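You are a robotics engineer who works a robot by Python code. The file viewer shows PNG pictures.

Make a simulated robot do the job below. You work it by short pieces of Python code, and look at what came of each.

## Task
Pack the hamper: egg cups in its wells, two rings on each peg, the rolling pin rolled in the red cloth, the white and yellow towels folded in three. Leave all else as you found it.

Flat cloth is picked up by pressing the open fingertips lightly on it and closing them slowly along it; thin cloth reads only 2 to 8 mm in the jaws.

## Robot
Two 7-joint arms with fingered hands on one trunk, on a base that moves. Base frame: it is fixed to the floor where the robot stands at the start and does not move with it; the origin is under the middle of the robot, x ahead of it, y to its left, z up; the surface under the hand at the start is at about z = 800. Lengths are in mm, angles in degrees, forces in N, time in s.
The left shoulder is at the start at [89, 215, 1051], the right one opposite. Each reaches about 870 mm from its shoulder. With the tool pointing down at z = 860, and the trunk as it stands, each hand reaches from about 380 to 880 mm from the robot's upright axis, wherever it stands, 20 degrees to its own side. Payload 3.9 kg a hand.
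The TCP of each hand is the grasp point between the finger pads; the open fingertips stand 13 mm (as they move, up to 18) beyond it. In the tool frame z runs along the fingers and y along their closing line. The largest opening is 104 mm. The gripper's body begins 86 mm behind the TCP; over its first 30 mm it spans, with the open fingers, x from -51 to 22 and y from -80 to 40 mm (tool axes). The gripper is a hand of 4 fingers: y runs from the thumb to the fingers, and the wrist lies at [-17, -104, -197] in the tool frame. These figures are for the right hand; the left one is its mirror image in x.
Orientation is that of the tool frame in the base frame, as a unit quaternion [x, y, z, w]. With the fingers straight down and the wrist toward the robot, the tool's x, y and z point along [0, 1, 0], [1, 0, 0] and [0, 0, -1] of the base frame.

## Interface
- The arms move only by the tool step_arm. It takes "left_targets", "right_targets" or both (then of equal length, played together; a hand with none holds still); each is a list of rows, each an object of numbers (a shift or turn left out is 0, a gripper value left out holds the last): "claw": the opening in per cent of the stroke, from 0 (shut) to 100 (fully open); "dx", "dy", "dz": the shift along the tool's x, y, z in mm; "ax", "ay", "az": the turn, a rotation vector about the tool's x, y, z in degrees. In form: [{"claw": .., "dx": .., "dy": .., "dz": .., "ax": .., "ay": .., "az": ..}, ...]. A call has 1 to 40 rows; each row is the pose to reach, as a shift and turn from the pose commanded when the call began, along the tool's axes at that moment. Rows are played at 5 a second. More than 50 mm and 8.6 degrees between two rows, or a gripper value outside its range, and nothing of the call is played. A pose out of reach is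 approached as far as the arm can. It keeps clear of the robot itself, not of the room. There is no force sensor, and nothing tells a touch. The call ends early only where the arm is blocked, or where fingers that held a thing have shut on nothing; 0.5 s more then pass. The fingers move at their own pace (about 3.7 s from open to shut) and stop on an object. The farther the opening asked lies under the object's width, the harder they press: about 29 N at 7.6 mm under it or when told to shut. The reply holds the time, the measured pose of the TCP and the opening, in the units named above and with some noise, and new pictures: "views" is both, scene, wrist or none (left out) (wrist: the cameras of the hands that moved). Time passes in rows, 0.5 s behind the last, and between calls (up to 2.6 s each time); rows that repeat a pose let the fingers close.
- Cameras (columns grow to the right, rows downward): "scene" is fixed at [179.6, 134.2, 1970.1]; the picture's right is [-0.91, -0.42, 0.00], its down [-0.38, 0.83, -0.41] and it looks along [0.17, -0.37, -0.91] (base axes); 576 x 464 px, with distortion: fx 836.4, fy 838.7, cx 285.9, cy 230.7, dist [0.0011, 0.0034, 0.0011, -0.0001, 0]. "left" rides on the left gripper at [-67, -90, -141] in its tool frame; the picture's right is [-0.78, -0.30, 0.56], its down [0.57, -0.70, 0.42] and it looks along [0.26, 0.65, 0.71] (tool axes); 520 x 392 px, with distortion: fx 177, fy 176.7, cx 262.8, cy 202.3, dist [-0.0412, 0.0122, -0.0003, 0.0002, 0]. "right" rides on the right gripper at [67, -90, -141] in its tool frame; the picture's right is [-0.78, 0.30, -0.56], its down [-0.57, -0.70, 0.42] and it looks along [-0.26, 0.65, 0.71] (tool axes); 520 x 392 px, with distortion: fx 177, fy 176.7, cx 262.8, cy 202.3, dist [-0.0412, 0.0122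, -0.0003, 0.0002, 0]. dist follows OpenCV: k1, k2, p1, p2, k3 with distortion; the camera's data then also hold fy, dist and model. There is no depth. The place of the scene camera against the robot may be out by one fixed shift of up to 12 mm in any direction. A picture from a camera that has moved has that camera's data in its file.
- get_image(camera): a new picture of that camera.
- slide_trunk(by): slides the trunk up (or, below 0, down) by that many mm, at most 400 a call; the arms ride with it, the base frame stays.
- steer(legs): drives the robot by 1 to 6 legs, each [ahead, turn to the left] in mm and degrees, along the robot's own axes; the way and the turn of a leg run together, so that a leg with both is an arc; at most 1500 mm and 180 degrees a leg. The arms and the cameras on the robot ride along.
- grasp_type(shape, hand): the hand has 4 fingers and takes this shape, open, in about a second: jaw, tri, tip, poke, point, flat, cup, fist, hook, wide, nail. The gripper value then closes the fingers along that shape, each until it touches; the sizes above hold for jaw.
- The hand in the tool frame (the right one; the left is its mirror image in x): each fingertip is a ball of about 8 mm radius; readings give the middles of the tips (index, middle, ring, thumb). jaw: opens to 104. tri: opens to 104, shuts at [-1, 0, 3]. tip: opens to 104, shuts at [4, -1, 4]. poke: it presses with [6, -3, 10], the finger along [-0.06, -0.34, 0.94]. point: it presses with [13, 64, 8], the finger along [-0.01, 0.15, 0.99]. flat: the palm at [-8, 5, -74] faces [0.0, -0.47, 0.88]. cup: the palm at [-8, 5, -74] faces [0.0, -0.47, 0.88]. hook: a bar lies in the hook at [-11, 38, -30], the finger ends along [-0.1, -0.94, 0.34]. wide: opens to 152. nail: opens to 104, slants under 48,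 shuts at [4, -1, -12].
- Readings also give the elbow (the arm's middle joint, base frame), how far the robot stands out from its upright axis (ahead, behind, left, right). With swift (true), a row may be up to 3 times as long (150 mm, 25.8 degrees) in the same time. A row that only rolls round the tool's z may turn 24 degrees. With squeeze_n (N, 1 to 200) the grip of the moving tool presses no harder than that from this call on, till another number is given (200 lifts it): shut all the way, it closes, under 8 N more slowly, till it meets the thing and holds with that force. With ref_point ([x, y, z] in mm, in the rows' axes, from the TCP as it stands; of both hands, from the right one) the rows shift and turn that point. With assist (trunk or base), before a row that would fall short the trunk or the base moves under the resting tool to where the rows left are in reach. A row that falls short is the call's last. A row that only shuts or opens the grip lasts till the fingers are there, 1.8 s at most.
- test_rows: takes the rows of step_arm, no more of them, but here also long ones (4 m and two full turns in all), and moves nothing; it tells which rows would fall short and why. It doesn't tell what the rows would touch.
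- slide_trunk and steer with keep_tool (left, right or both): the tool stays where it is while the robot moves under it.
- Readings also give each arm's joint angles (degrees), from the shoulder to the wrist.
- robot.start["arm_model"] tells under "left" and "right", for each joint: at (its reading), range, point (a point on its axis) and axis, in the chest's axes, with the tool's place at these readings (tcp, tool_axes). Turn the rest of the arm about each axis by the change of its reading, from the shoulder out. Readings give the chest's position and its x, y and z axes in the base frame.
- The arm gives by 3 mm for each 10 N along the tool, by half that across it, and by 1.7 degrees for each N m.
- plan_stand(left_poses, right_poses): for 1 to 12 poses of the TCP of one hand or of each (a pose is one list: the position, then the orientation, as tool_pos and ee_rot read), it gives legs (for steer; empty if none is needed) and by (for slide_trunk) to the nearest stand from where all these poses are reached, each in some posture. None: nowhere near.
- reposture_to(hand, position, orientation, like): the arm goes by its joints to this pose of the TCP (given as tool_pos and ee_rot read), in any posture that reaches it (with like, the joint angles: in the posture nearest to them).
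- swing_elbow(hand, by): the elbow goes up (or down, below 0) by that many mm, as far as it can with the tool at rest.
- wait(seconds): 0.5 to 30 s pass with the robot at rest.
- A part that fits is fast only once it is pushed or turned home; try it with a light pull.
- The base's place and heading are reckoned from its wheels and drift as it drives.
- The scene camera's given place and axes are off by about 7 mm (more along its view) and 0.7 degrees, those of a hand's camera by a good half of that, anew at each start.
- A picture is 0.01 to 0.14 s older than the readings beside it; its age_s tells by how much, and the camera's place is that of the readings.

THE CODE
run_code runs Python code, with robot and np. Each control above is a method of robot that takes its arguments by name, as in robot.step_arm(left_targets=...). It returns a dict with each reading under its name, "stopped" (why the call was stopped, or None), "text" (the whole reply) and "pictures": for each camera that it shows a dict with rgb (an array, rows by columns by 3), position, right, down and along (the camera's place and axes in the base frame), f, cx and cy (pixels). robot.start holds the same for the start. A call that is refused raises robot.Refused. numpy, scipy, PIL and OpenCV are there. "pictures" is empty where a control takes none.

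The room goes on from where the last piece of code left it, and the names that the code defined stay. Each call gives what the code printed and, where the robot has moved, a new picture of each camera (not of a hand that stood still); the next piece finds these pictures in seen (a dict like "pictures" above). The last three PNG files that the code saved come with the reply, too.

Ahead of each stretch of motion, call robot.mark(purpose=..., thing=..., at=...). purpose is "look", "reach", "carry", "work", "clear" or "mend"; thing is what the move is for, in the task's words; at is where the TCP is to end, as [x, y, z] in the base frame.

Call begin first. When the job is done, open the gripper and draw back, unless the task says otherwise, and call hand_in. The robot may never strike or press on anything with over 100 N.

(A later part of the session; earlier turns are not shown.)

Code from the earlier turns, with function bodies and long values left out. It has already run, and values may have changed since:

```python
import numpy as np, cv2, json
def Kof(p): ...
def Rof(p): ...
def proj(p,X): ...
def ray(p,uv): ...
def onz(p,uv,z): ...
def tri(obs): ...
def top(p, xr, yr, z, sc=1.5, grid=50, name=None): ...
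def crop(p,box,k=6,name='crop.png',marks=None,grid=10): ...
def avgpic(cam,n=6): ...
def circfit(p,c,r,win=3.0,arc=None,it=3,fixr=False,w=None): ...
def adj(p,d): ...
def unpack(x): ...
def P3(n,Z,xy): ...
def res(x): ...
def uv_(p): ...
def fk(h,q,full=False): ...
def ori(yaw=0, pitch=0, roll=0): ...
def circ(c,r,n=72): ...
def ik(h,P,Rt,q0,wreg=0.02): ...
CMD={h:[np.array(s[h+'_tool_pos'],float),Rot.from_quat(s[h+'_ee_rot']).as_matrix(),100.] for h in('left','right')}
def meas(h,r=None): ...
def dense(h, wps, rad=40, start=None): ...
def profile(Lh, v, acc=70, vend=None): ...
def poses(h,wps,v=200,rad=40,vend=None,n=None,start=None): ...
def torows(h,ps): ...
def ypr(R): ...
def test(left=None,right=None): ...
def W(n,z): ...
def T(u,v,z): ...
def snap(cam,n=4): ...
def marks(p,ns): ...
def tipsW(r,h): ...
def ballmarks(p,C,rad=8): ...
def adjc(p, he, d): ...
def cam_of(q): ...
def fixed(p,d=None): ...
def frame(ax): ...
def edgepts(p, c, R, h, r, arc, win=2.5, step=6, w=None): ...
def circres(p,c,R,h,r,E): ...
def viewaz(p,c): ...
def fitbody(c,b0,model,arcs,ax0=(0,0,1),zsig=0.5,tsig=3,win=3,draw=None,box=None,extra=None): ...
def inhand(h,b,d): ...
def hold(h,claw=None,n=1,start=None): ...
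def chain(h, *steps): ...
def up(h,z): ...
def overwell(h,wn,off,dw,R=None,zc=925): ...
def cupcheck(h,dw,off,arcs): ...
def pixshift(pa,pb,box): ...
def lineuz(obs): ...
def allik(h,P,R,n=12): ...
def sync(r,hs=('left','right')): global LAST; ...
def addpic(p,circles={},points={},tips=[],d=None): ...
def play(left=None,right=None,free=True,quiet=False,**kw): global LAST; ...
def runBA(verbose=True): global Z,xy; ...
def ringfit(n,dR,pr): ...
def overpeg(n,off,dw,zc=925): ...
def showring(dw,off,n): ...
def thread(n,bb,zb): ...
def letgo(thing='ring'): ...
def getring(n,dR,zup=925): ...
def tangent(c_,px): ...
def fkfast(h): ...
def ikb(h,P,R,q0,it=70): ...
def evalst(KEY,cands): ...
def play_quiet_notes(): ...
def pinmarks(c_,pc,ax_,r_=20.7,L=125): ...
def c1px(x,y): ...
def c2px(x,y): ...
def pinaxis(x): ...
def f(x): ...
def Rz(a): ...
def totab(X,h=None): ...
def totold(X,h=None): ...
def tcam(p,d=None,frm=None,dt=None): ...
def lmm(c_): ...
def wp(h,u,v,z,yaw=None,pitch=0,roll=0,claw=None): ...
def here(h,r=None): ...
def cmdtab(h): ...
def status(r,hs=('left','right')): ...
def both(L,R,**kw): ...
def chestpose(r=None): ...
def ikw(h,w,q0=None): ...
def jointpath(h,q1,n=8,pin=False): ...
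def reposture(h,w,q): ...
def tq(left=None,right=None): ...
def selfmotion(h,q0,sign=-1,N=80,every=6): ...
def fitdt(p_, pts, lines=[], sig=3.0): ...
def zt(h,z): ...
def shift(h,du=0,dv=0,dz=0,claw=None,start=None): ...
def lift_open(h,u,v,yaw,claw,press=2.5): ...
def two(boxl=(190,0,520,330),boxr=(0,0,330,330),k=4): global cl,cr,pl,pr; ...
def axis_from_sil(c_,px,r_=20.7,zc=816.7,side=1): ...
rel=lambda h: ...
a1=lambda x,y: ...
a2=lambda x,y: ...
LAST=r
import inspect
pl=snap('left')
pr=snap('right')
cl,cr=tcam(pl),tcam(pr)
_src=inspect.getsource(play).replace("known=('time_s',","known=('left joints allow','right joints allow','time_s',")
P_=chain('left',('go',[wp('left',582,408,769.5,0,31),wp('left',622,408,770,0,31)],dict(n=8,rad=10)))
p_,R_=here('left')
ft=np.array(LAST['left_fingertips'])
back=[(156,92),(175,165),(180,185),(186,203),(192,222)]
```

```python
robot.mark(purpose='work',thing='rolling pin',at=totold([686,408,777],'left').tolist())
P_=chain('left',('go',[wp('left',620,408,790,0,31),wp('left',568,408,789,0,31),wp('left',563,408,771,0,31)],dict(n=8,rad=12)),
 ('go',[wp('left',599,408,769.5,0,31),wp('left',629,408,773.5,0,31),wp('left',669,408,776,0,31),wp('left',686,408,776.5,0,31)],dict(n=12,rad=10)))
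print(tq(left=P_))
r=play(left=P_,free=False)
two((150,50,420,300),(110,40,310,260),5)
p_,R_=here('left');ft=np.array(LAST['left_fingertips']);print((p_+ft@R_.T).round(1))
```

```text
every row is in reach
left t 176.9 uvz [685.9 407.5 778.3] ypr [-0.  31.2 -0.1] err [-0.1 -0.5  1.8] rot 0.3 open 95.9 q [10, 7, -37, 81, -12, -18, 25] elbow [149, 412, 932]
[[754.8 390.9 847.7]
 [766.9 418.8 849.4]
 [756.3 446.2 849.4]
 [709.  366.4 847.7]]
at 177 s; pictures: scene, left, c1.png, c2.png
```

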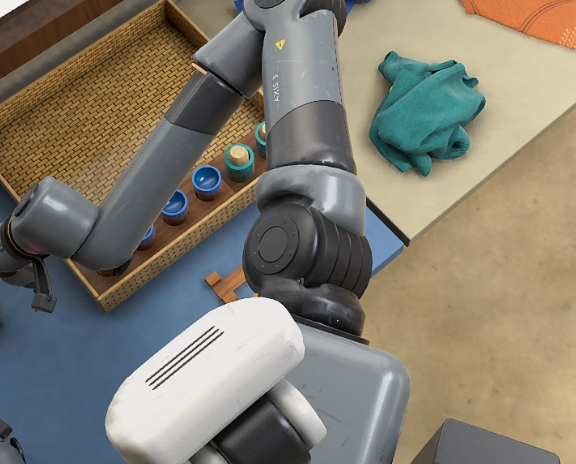

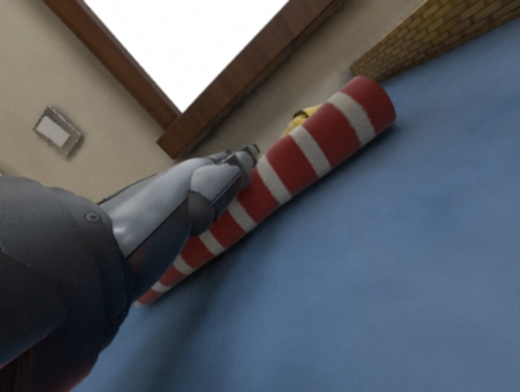

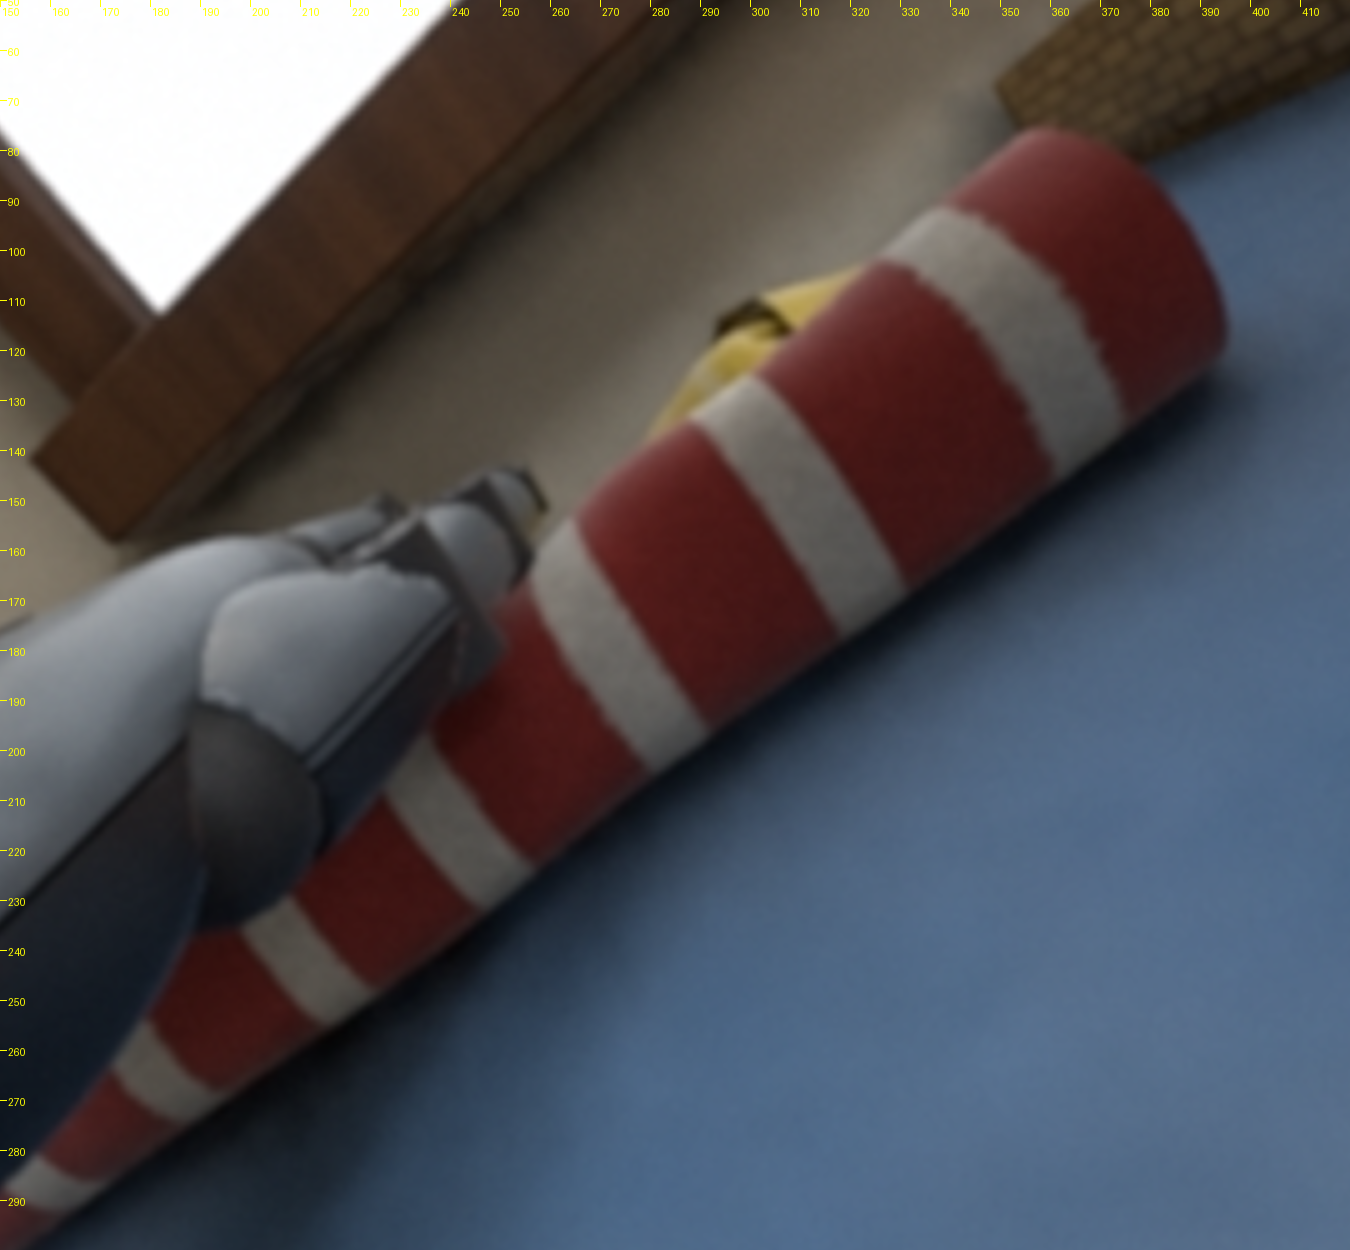

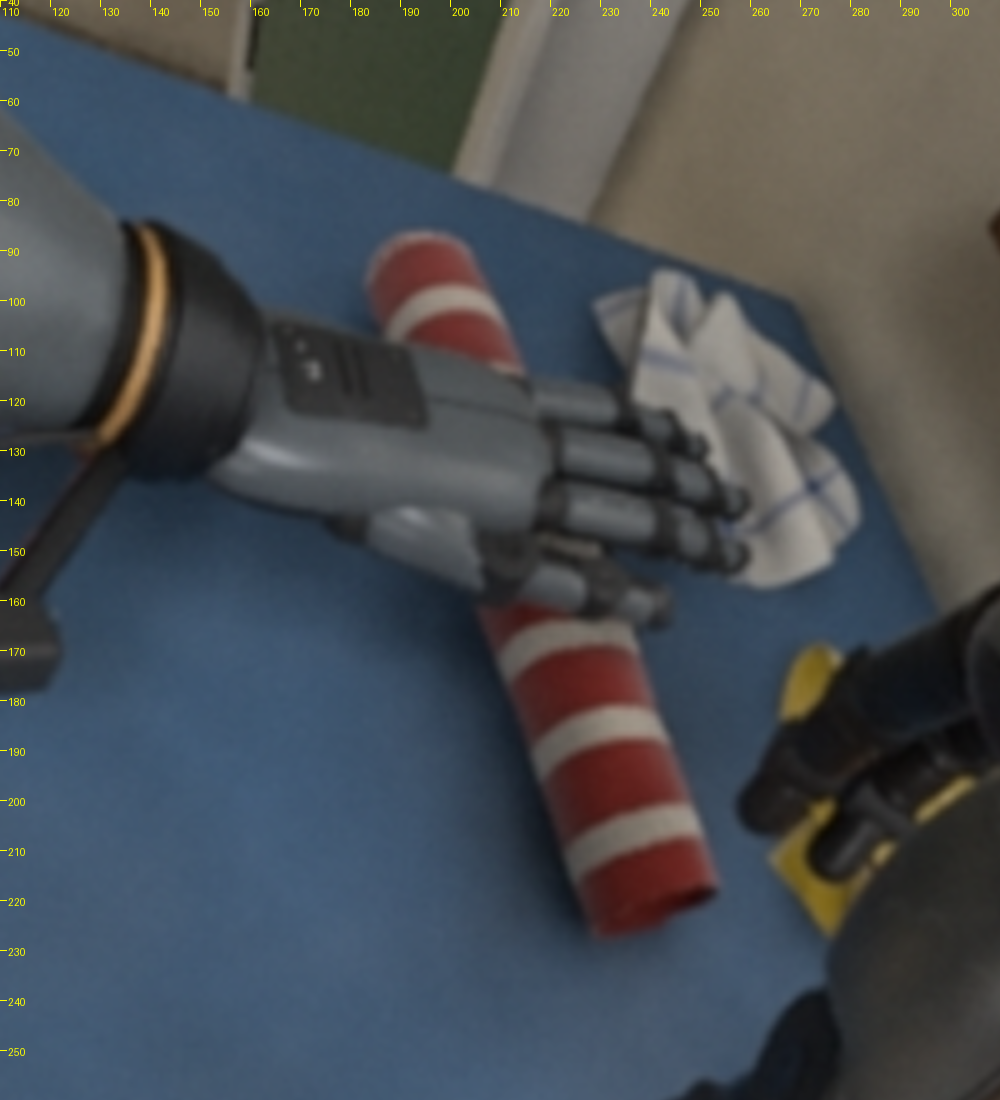

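```python
back=[(183.5,97),(207.5,165),(213,180),(217.5,194),(223,210),(228,224)]
front=[(207,93),(214,113),(237,168),(241,180),(245,193),(250,208)]
for r_ in (24,26):
    print(r_,[axis_from_sil(cr,px,r_,794.3+r_,-1).tolist() for px in back])
    print(r_,[axis_from_sil(cr,px,r_,794.3+r_,1).tolist() for px in front])
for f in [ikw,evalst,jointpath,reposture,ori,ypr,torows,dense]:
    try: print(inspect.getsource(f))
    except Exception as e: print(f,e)
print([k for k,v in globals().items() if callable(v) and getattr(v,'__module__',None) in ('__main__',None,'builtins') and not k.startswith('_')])
```

```text
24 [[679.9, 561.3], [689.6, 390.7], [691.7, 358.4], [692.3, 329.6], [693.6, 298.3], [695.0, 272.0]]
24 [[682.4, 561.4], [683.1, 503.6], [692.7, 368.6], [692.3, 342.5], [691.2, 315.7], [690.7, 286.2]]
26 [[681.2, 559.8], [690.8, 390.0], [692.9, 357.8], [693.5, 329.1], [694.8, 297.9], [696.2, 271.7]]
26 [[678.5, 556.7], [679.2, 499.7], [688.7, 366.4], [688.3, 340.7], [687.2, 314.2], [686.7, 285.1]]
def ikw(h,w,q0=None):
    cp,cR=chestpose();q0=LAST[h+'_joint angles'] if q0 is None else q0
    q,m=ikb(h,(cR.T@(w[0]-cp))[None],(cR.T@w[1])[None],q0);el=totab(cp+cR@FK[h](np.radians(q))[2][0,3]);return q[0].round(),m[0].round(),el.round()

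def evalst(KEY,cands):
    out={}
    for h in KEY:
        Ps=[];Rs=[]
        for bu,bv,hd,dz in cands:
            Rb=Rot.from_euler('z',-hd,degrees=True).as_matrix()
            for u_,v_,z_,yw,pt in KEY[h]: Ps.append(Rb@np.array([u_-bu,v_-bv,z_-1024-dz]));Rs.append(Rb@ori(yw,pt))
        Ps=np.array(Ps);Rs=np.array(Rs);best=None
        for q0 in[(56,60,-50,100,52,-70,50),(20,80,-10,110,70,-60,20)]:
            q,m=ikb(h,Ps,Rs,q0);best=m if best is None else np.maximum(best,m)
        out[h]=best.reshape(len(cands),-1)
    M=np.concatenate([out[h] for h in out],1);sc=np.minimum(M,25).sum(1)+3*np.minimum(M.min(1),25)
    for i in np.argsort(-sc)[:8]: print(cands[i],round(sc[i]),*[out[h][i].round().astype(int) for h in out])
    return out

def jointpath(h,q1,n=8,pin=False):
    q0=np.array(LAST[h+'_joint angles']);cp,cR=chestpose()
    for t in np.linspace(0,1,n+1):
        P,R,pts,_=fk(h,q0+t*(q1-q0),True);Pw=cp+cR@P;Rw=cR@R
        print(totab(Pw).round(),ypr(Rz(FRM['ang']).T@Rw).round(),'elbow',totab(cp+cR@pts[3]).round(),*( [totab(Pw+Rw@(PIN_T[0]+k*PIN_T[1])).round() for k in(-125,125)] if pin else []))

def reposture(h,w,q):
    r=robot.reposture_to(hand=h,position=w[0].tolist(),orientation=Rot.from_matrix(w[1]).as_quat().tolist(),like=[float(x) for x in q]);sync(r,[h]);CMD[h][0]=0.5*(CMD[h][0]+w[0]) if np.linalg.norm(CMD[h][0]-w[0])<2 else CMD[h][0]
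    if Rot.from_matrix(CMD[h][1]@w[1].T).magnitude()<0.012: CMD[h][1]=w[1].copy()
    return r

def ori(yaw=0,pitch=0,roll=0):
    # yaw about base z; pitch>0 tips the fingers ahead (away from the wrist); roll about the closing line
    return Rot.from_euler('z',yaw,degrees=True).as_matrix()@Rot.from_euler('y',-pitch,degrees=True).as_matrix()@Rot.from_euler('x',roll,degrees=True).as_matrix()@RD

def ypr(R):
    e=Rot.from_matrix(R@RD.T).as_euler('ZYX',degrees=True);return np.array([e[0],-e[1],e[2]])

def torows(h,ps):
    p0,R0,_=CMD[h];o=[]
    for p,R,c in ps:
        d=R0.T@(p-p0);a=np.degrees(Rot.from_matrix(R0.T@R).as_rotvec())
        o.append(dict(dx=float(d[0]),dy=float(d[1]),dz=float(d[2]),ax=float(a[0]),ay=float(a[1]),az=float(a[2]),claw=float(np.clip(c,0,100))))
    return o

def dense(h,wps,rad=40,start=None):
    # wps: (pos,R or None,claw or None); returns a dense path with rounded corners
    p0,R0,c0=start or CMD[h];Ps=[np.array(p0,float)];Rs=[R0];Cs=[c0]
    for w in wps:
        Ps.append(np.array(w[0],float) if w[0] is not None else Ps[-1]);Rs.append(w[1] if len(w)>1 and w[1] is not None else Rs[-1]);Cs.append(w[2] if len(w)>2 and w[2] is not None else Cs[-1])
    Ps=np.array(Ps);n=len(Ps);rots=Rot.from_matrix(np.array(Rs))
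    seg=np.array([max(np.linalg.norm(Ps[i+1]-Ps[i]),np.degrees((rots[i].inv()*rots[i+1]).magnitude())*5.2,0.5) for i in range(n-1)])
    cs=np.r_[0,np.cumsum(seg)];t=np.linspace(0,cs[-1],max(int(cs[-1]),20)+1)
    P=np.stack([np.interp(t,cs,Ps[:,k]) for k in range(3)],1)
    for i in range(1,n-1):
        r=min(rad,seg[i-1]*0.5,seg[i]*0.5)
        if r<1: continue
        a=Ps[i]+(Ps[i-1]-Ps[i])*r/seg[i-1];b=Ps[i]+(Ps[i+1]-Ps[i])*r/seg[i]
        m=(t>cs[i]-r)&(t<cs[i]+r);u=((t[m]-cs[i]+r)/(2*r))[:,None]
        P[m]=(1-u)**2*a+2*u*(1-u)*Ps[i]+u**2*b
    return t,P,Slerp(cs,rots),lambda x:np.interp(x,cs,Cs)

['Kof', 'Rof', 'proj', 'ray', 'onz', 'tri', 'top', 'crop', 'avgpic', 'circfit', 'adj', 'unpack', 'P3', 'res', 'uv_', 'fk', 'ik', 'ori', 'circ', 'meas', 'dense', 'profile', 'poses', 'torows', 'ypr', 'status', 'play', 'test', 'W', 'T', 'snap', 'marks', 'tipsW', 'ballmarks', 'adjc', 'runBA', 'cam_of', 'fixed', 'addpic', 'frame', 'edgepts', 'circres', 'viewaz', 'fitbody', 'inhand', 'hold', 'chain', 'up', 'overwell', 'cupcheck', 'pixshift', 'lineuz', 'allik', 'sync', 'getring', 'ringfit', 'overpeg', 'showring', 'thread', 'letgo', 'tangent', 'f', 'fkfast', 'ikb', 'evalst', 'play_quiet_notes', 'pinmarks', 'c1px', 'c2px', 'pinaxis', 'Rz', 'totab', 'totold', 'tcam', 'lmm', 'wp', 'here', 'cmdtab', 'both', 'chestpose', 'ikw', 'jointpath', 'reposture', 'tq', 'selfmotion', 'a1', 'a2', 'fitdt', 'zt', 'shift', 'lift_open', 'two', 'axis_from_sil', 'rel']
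at 177 s; pictures: none, as the robot has not moved
```

```python
q_=LAST['right_joint angles']
for pt in (10,20):
    q_=LAST['right_joint angles']
    for w_ in [(670,330,930,20,pt/2),(688,412,900,2.6,pt),(688,412,826,2.6,pt),(690,400,935,2.6,pt),(740,200,940,1,pt),(800,0,940,0,pt),(860,-58,900,0,pt),(900,-58,860,0,pt),(890,-58,832,0,pt)]:
        q_,m_,e_=ikw('right',wp('right',*w_),q_);print(w_,q_,m_,e_)
print(robot.start['arm_model']['right'])
```

```text
(670, 330, 930, 20, 5.0) [ 41.  48. -60. 121.  18. -88.  83.] 27.0 [ 573.  -74. 1077.]
(688, 412, 900, 2.6, 10) [ 48.  25. -64.  94.   6. -97.  95.] 18.0 [ 554.   42. 1045.]
(688, 412, 826, 2.6, 10) [ 40.  19. -63.  84.  -3. -88.  95.] 19.0 [ 520.   44. 1008.]
(690, 400, 935, 2.6, 10) [  50.   28.  -62.  100.   10. -100.   94.] 15.0 [ 567.   33. 1061.]
(740, 200, 940, 1, 10) [ 18.  49. -36. 124.   5. -92.  78.] 23.0 [ 510. -142. 1031.]
(800, 0, 940, 0, 10) [-15.  62.  -0. 125.  18. -68.  63.] 29.0 [ 417. -257. 1076.]
(860, -58, 900, 0, 10) [-12.  59.   1. 108.  22. -56.  53.] 53.0 [ 423. -246. 1062.]
(900, -58, 860, 0, 10) [ -3.  59.  -8.  96.  21. -49.  54.] 59.0 [ 453. -227. 1059.]
(890, -58, 832, 0, 10) [ -4.  56.  -9.  94.  17. -47.  56.] 56.0 [ 443. -224. 1047.]
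(670, 330, 930, 20, 10.0) [ 32.  42. -54. 120.   5. -88.  77.] 27.0 [ 544.  -73. 1034.]
(688, 412, 900, 2.6, 20) [ 37.  17. -58.  90. -17. -95.  88.] 17.0 [508.  46. 999.]
(688, 412, 826, 2.6, 20) [ 34.  14. -61.  81. -21. -86.  94.] 14.0 [488.  44. 983.]
(690, 400, 935, 2.6, 20) [ 38.  18. -55.  96. -16. -98.  84.] 17.0 [ 514.   40. 1002.]
(740, 200, 940, 1, 20) [  7.  32. -30. 121. -20. -86.  66.] 29.0 [ 442. -111.  966.]
(800, 0, 940, 0, 20) [-17.  45.   1. 125.  -1. -63.  56.] 28.0 [ 372. -225. 1012.]
(860, -58, 900, 0, 20) [-14.  46.   5. 109.   5. -50.  51.] 46.0 [ 386. -222. 1014.]
(900, -58, 860, 0, 20) [ -7.  47.  -1.  96.   3. -43.  54.] 47.0 [ 417. -207. 1013.]
(890, -58, 832, 0, 20) [ -9.  45.  -3.  94.  -1. -39.  57.] 45.0 [ 407. -204. 1006.]
{'at': [-24.42, 56.23, 65.08, 131.91, 83.49, -99.76, 6.93], 'range': [[-66.0, 170.0], [-23.0, 147.0], [-147.0, 147.0], [2.0, 144.0], [-164.0, 164.0], [-115.0, 115.0], [-172.0, 172.0]], 'point': [[69.9, -153.4, 0.1], [61.4, -222.3, 1.9], [33.5, -292.7, -40.6], [-13.0, -473.8, -123.6], [65.9, -490.4, -44.3], [228.2, -524.4, 128.9], [261.5, -524.5, 85.1]], 'axis': [[0.0, -0.9553, 0.2957], [-0.9106, 0.1222, 0.3948], [-0.321, -0.8108, -0.4894], [-0.7161, -0.1303, 0.6857], [0.6757, 0.1169, 0.7279], [0.0927, -0.993, 0.0734], [0.6063, -0.0022, -0.7953]], 'slides': [False, False, False, False, False, False, False], 'tcp': [333.8, -508.0, -67.1], 'tool_axes': [[0.0033, 1.0, -0.0002], [1.0, -0.0033, 0.0056], [0.0056, -0.0003, -1.0]]}
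at 177 s; pictures: none, as the robot has not moved
```

```python
L_=poses('left',[wp('left',680,412,830,0,29),wp('left',630,610,960,-25,8)],v=220)
R_=poses('right',[wp('right',660,290,935,25,6,claw=75),wp('right',675,410,900,2.6,12,claw=78)],v=200)
n_=max(len(L_),len(R_)+4)
L_=poses('left',[wp('left',680,412,830,0,29),wp('left',630,610,960,-25,8)],n=n_)
R_=hold('right',n=3)+poses('right',[wp('right',660,290,935,25,6,claw=75),wp('right',675,410,900,2.6,12,claw=78)],n=n_-2)
print(len(L_),len(R_),tq(left=L_,right=R_))
for a_,b_ in zip(L_,R_):
    cL=totab(a_[0]+a_[1]@[-67,-90,-141]);cR=totab(b_[0]+b_[1]@[67,-90,-141])
    print(totab(a_[0]).round(),totab(b_[0]).round(),cL.round(),cR.round(),np.linalg.norm(cL-cR).round())
print(ikw('left',wp('left',630,610,960,-25,8)))
```

```text
12 13 every row is in reach
[684. 412. 789.] [644. 225. 932.] [535. 345. 865.] [ 533.  209. 1073.] 249.0
[682. 413. 807.] [644. 225. 932.] [533. 346. 885.] [ 533.  209. 1073.] 233.0
[678. 420. 830.] [644. 225. 932.] [531. 354. 910.] [ 533.  209. 1073.] 218.0
[672. 441. 850.] [646. 231. 933.] [526. 382. 936.] [ 533.  218. 1073.] 214.0
[666. 467. 866.] [649. 242. 934.] [520. 414. 959.] [ 534.  234. 1072.] 213.0
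[660. 492. 883.] [654. 258. 935.] [516. 447. 981.] [ 536.  258. 1071.] 210.0
[653. 517. 900.] [660. 277. 936.] [ 512.  479. 1004.] [ 538.  287. 1069.] 204.0
[647. 543. 916.] [665. 300. 933.] [ 508.  511. 1027.] [ 541.  320. 1063.] 197.0
[640. 568. 933.] [669. 328. 926.] [ 505.  543. 1050.] [ 545.  359. 1053.] 188.0
[635. 590. 947.] [672. 358. 918.] [ 504.  570. 1069.] [ 549.  400. 1042.] 178.0
[631. 605. 957.] [676. 383. 910.] [ 503.  588. 1082.] [ 553.  434. 1032.] 169.0
[629. 613. 962.] [678. 400. 905.] [ 502.  598. 1090.] [ 557.  458. 1025.] 163.0
(array([ 44.,  53., -37.,  92.,  84., -57., -22.]), np.float64(53.0), array([ 169.,  633., 1114.]))
at 177 s; pictures: scene
```

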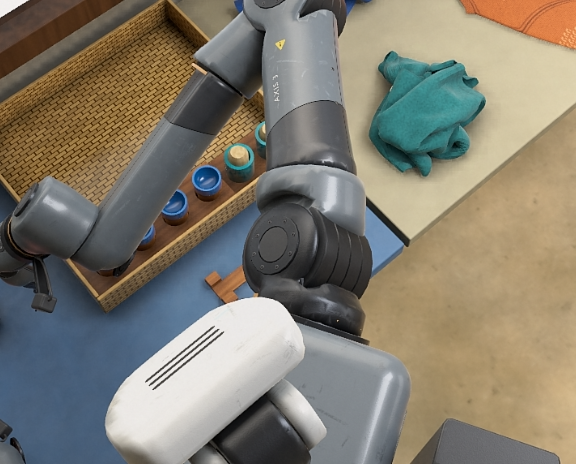

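```python
robot.mark(purpose='reach',thing='rolling pin rolled in the red cloth',at=totold([675,410,900],'right').tolist())
r=play(left=L_,right=R_)
r=robot.grasp_type(shape='jaw',hand='left');LAST=r;CMD['left'][2]=100;status(r)
two((0,0,520,392),(0,0,520,392),2)
```

```text
left t 179.9 uvz [630.  611.1 959.6] ypr [-24.9   8.    0.2] err [-0.   1.1 -0.4] rot 0.3 open 95.9 q [46, 56, -41, 93, 86, -54, -22] elbow [167, 638, 1128]
right t 179.9 uvz [674.1 410.6 900.3] ypr [ 2.8 11.9 -0.2] err [-0.9  0.6  0.3] rot 0.3 open 80.3 q [64, 33, -83, 100, 22, -95, 112] elbow [596, 45, 1120]
left t 180.8 uvz [630.3 610.5 959.6] ypr [-24.9   8.    0.2] err [ 0.4 -0.1 -0.2] rot 0.2 open 99.5 q [46, 56, -41, 93, 86, -54, -22] elbow [167, 638, 1128]
right t 180.8 uvz [674.1 409.7 900.1] ypr [ 2.9 12.  -0.1] err [-0.4 -0.6 -0. ] rot 0.3 open 80.3 q [64, 33, -83, 100, 22, -95, 112] elbow [596, 45, 1120]
at 181 s; pictures: scene, right, left, c1.png, c2.png
```

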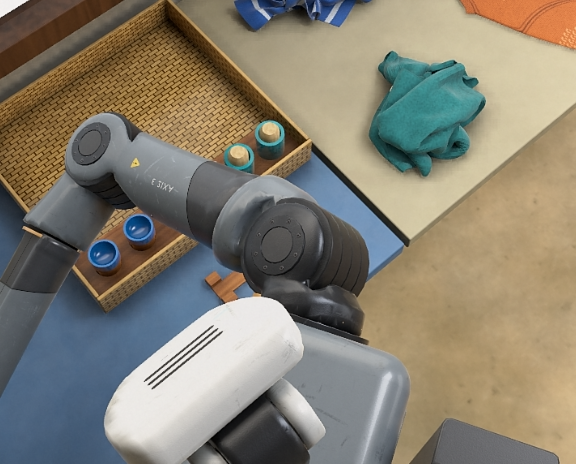

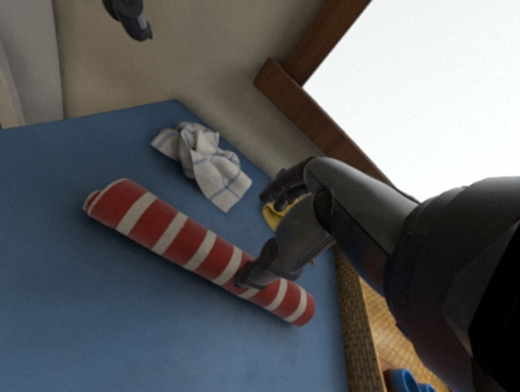

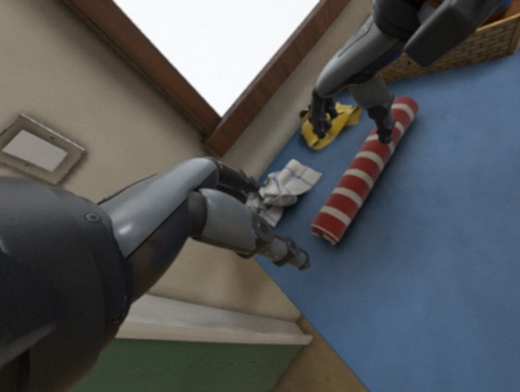

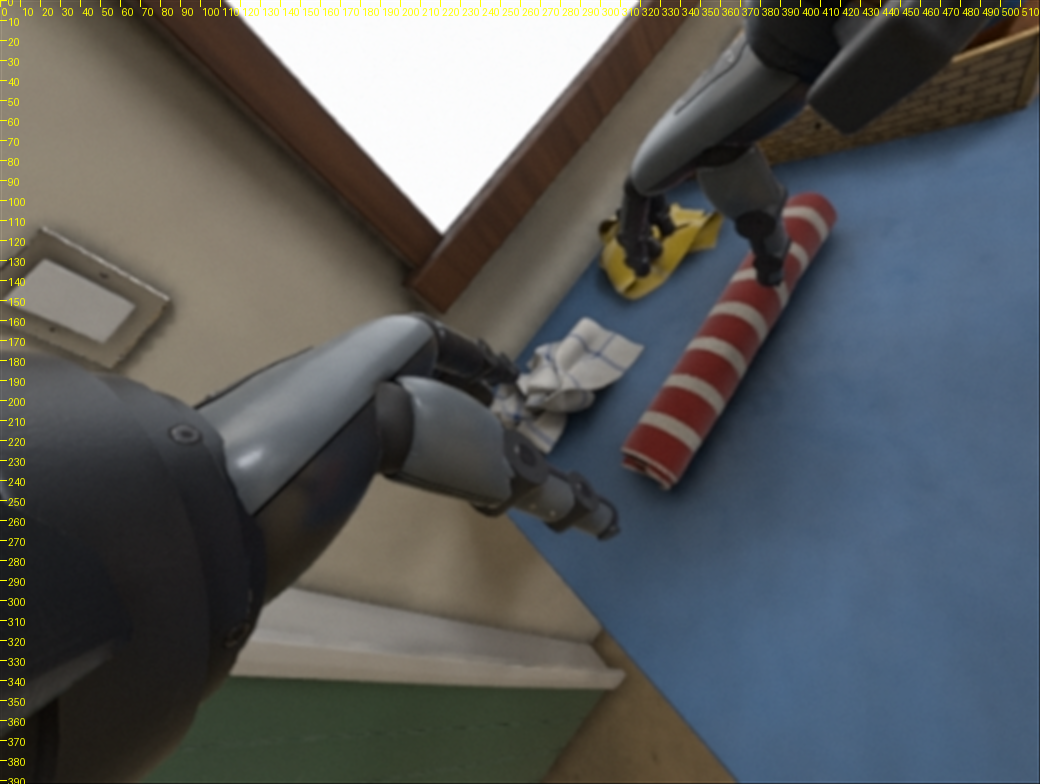

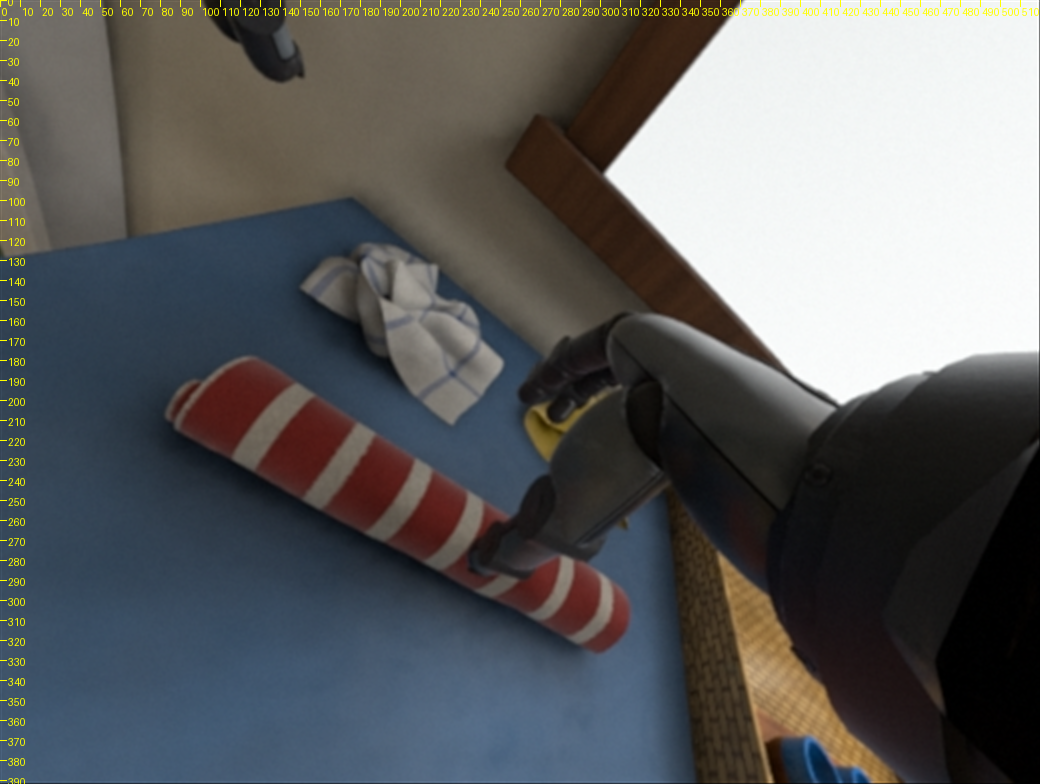

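```python
VW1=(pl,pr)
crop(pr,(135,105,265,225),8,'c1.png')
crop(pl,(235,85,375,255),7,'c2.png')
near=[(102,226),(135,245),(170,263),(205,282),(250,302),(280,320)]
far=[(140,186),(172,206),(200,223),(228,242)]
for r_ in (24,26):
    print(r_,[axis_from_sil(cr,px,r_,794.3+r_,-1).tolist() for px in near])
    print(r_,[axis_from_sil(cr,px,r_,794.3+r_,1).tolist() for px in far])
crop(pr,(70,160,330,340),4,'c3.png',marks=near+far)
```

```text
24 [[660.8, 538.0], [661.7, 502.2], [664.7, 462.1], [666.7, 416.6], [673.8, 350.9], [673.5, 298.2]]
24 [[667.5, 541.1], [670.0, 500.7], [672.8, 462.5], [673.1, 419.5]]
26 [[662.1, 537.6], [663.1, 502.0], [666.0, 462.1], [668.0, 416.9], [675.1, 351.5], [674.8, 299.1]]
26 [[663.6, 539.8], [666.0, 500.1], [668.8, 462.6], [669.1, 420.3]]
at 181 s; pictures: c1.png, c2.png, c3.png
```

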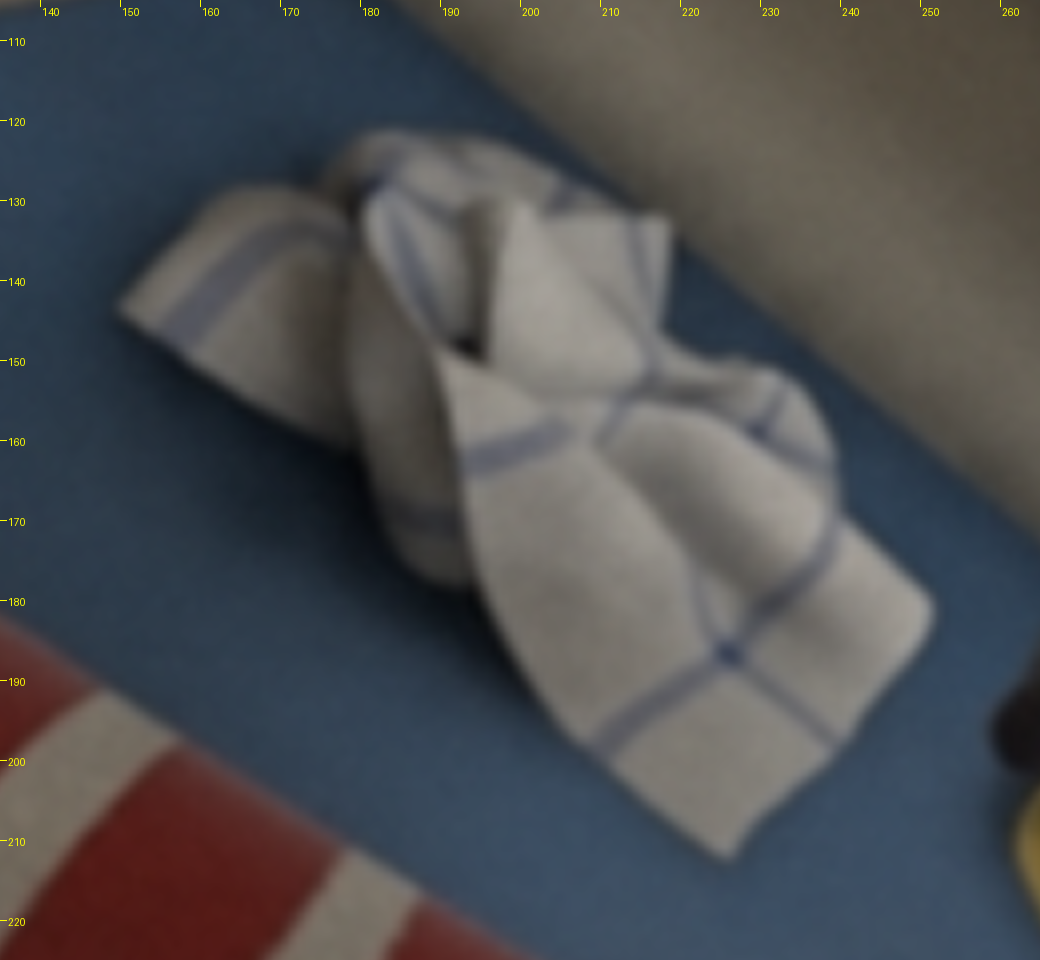

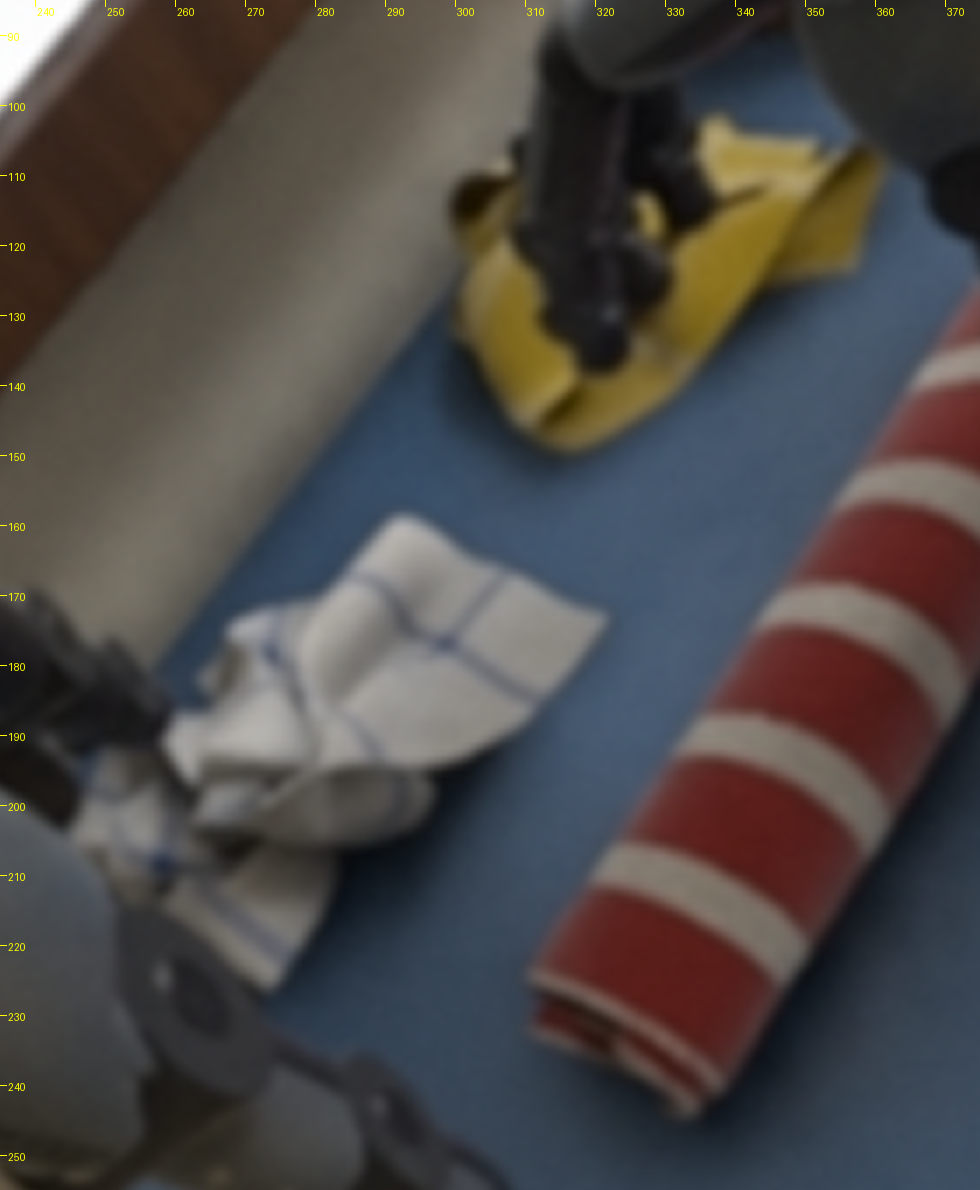

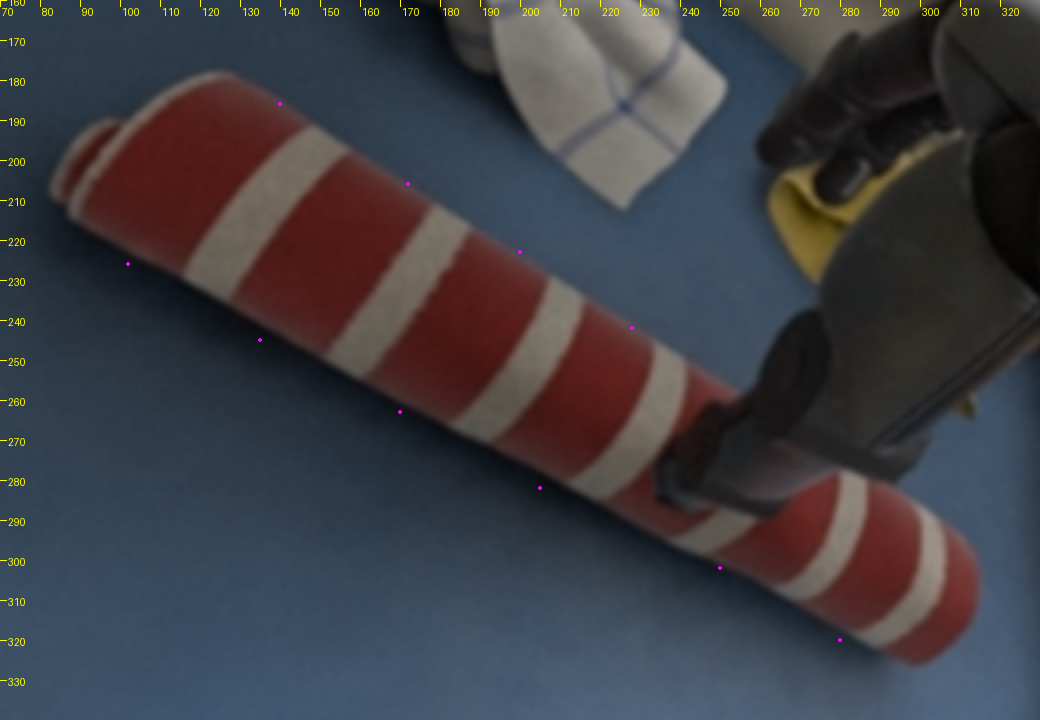

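```python
near=[(100,219),(130,235.5),(162,255),(192,270.5),(222,286),(250,298.5),(285,319.5)]
far=[(140,186.5),(172,207),(200,224),(228,244),(290,281)]
for r_ in (23,25):
    print(r_,[axis_from_sil(cr,px,r_,794.3+r_,-1).tolist() for px in near])
    print(r_,[axis_from_sil(cr,px,r_,794.3+r_,1).tolist() for px in far])
nl=[(339,238),(350,220),(362,200),(372,181)];fl=[(313,220),(323,203),(334,186),(344,170),(355,154)]
print([axis_from_sil(cl,px,24,818.3,-1).tolist() for px in nl]);print([axis_from_sil(cl,px,24,818.3,1).tolist() for px in fl])
print(tri([(cr,(226,212.5)),(cl,(321.7,173.3))]),onz(cr,(226,212.5),796),onz(cl,(321.7,173.3),796))
print(tri([(cr,(149.5,143.5)),(cl,(274,226.5))]),onz(cr,(149.5,143.5),796),onz(cl,(274,226.5),796))
print(tri([(cr,(226,186.5)),(cl,(298.3,177))]))
print(tri([(cr,(251.8,181)),(cl,(292.5,158.3))]))
print(tri([(cr,(209,199.5)),(cl,(312,185.3))]),tri([(cr,(240,198)),(cl,(307.5,166.5))]),tri([(cr,(192.7,163)),(cl,(289.5,194))]))
crop(pl,(290,80,440,260),6,'c2.png',marks=nl+fl)
```

```text
23 [[664.9, 545.2], [666.7, 513.1], [666.9, 474.3], [669.6, 436.6], [672.4, 394.7], [677.2, 351.8], [677.0, 288.8]]
23 [[668.9, 541.2], [670.8, 500.1], [673.6, 461.7], [672.5, 417.8], [679.5, 308.2]]
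25 [[666.2, 544.8], [668.0, 512.8], [668.2, 474.3], [670.9, 436.8], [673.6, 395.1], [678.4, 352.4], [678.3, 289.7]]
25 [[665.0, 540.0], [666.9, 499.6], [669.6, 461.8], [668.6, 418.7], [675.4, 311.0]]
[[661.5, 546.8], [663.9, 511.6], [666.8, 471.0], [671.6, 431.2]]
[[663.8, 546.3], [667.8, 511.2], [670.2, 474.0], [673.1, 437.9], [674.1, 400.1]]
(array([760.50030861, 437.85306976, 802.28512429]), [1.4417122276351295, 1.4417122276350518]) [[768.60233499 436.68834251 796.        ]] [[764.28575908 435.03695656 796.        ]]
(array([772.52294105, 594.88395845, 810.83324633]), [2.411718310008264, 2.411718310008282]) [[791.99272652 604.70764715 796.        ]] [[783.67457044 595.05203116 796.        ]]
(array([812.97683409, 463.92419346, 803.8150227 ]), [1.6248054242795142, 1.624805424279611])
(array([845.1269709 , 431.42417611, 828.47293492]), [1.8889302341000596, 1.8889302340999707])
(array([761.49823525, 472.80376391, 802.76703985]), [1.133997532523861, 1.1339975325239582]) (array([808.6602201 , 430.55965712, 805.2325176 ]), [2.183364456743563, 2.1833644567435275]) (array([762.7251824 , 523.21521938, 841.09033278]), [2.065235654159777, 2.0652356541597134])
at 181 s; pictures: c2.png
```

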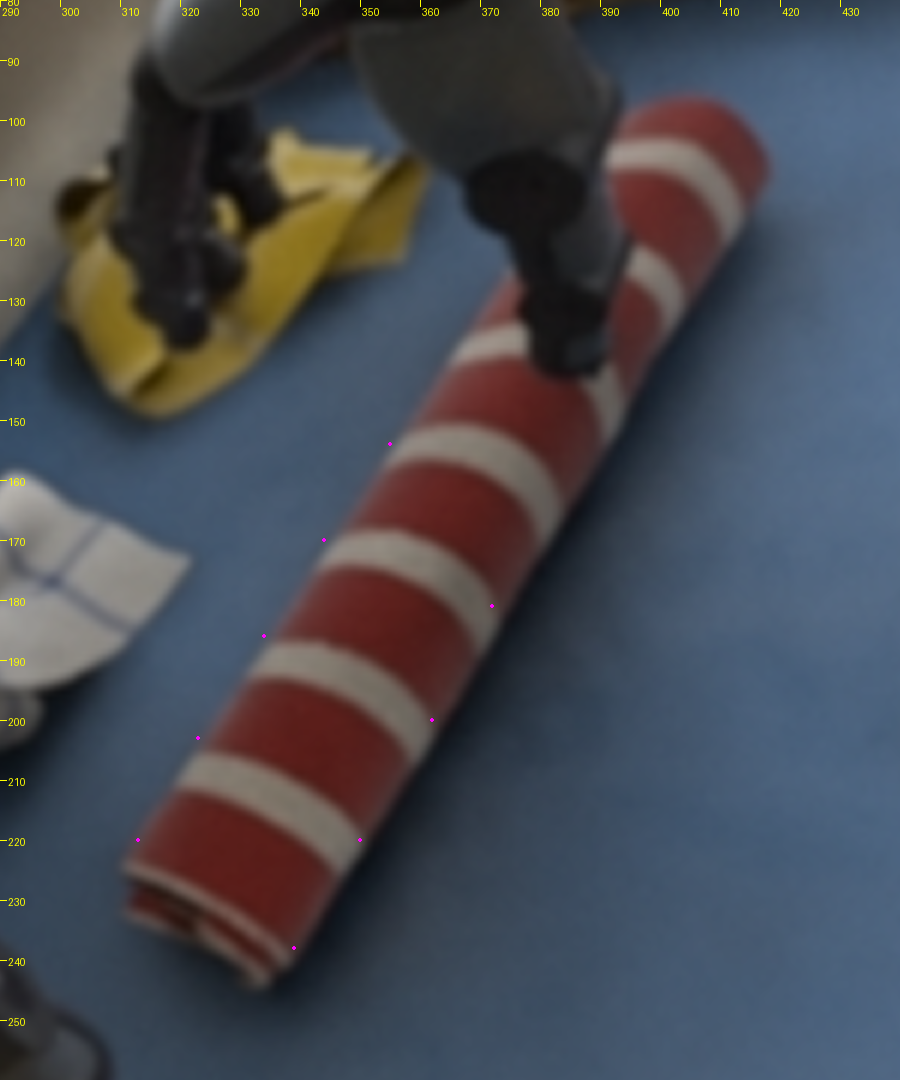

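```python
robot.mark(purpose='reach',thing='rolling pin rolled in the red cloth',at=totold([670.3,414,825],'right').tolist())
P_=poses('right',[wp('right',668,414,860,2.7,15,claw=72),wp('right',670.3,414,825,2.7,15,claw=70)],v=130)
print(len(P_),tq(right=P_))
r=play(right=P_)
two((290,80,440,260),(150,130,370,340),5)
```

```text
5 every row is in reach
right t 182.3 uvz [670.5 413.5 824.6] ypr [ 2.8 14.9 -0.3] err [ 0.2 -0.5 -0.4] rot 0.3 open 74.5 q [60, 27, -91, 90, 15, -90, 119] elbow [579, 60, 1092]
at 183 s; pictures: scene, right, left, c1.png, c2.png
```

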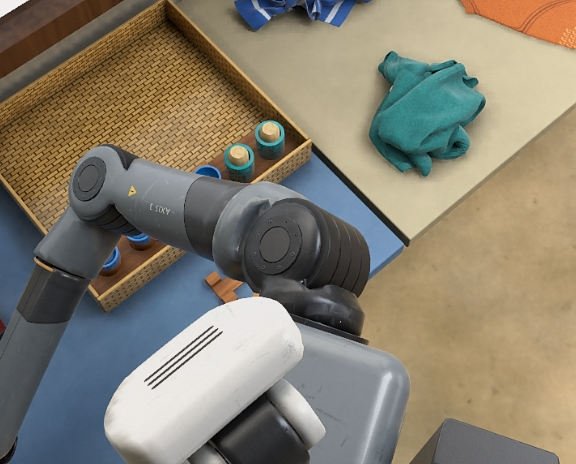

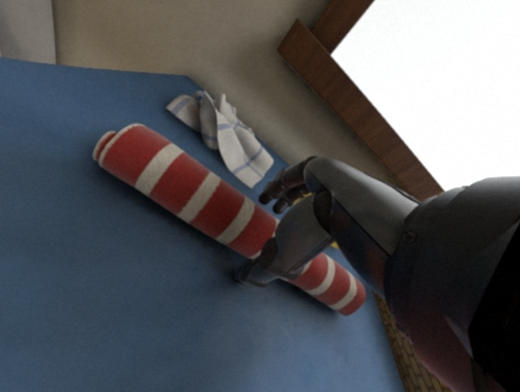

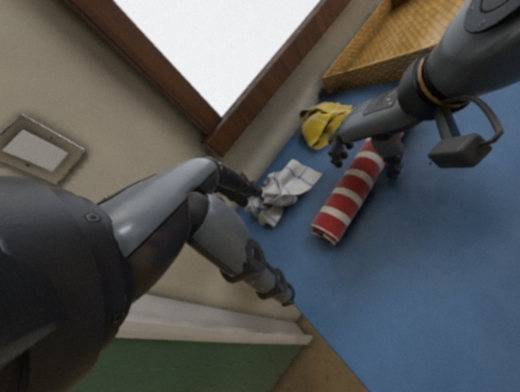

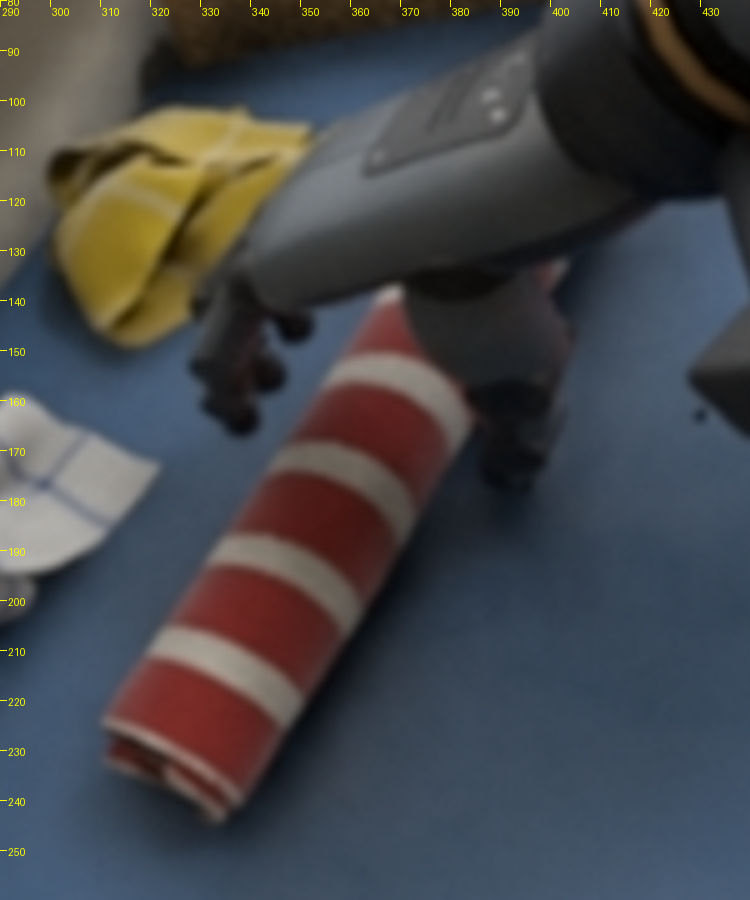

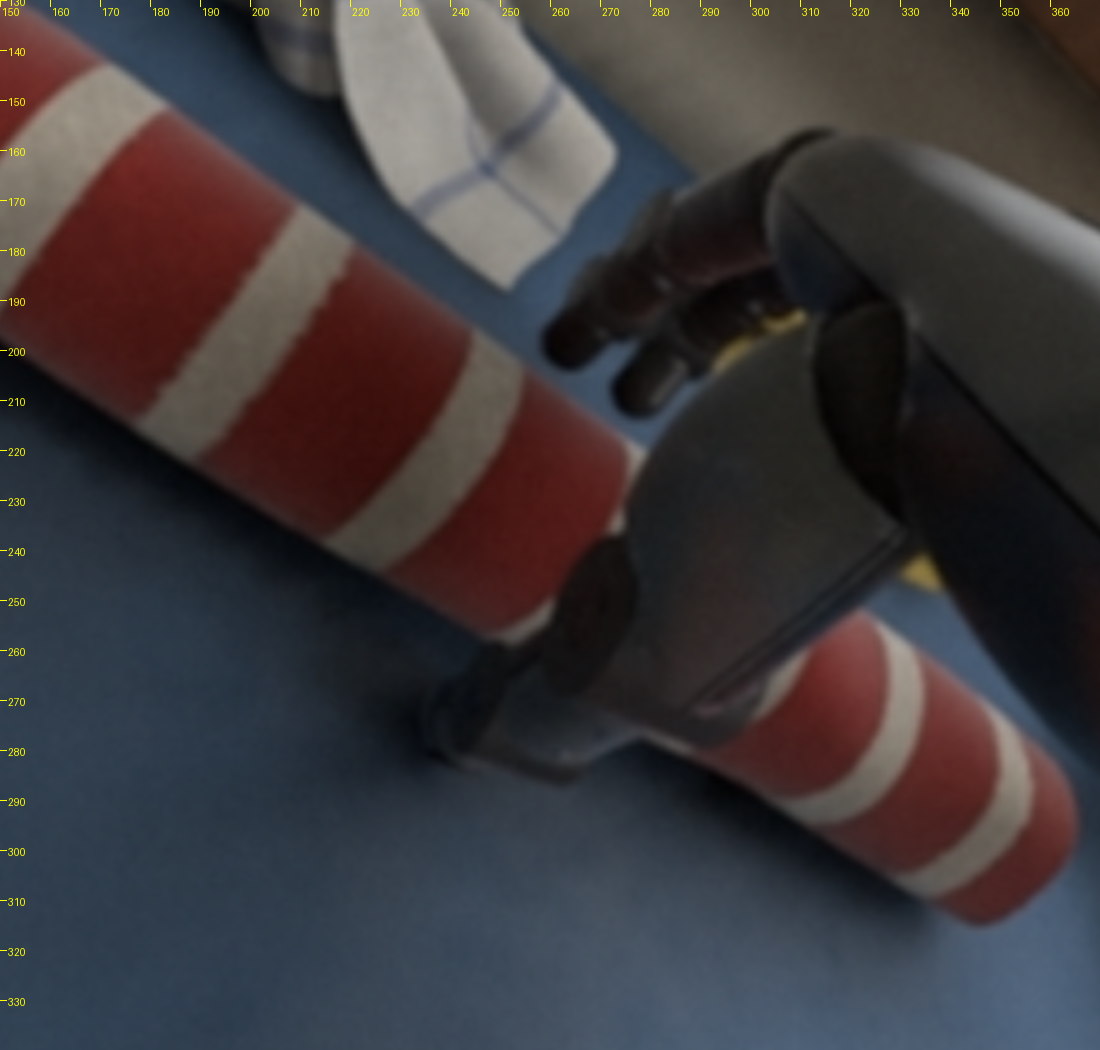

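```python
print([axis_from_sil(cr,px,24,818.3,-1).tolist() for px in [(165,207),(215,238),(305,290)]],[axis_from_sil(cr,px,24,818.3,1).tolist() for px in [(190,157),(235,190),(335,259)]])
VW2=(pl,pr)
r=play(right=hold('right',0,1),free=False,squeeze_n=15)
print(r['right_fingertips'])
two((290,80,440,260),(150,130,370,340),5)
```

```text
[[665.7, 499.5], [668.5, 448.3], [677.8, 328.3]] [[666.2, 510.5], [668.4, 460.7], [681.9, 314.0]]
right t 187.7 uvz [670.1 413.6 826.2] ypr [ 2.8 15.  -0.2] err [-0.4 -0.2  1.4] rot 0.1 open 36.3 q [60, 27, -91, 90, 15, -90, 119] elbow [579, 60, 1092]
[[9.5, 18.9, 4.3], [-10.7, 19.3, 4.4], [-30.9, 17.9, 0.9], [0.1, -38.9, 2.7]]
at 188 s; pictures: scene, right, c1.png, c2.png
```

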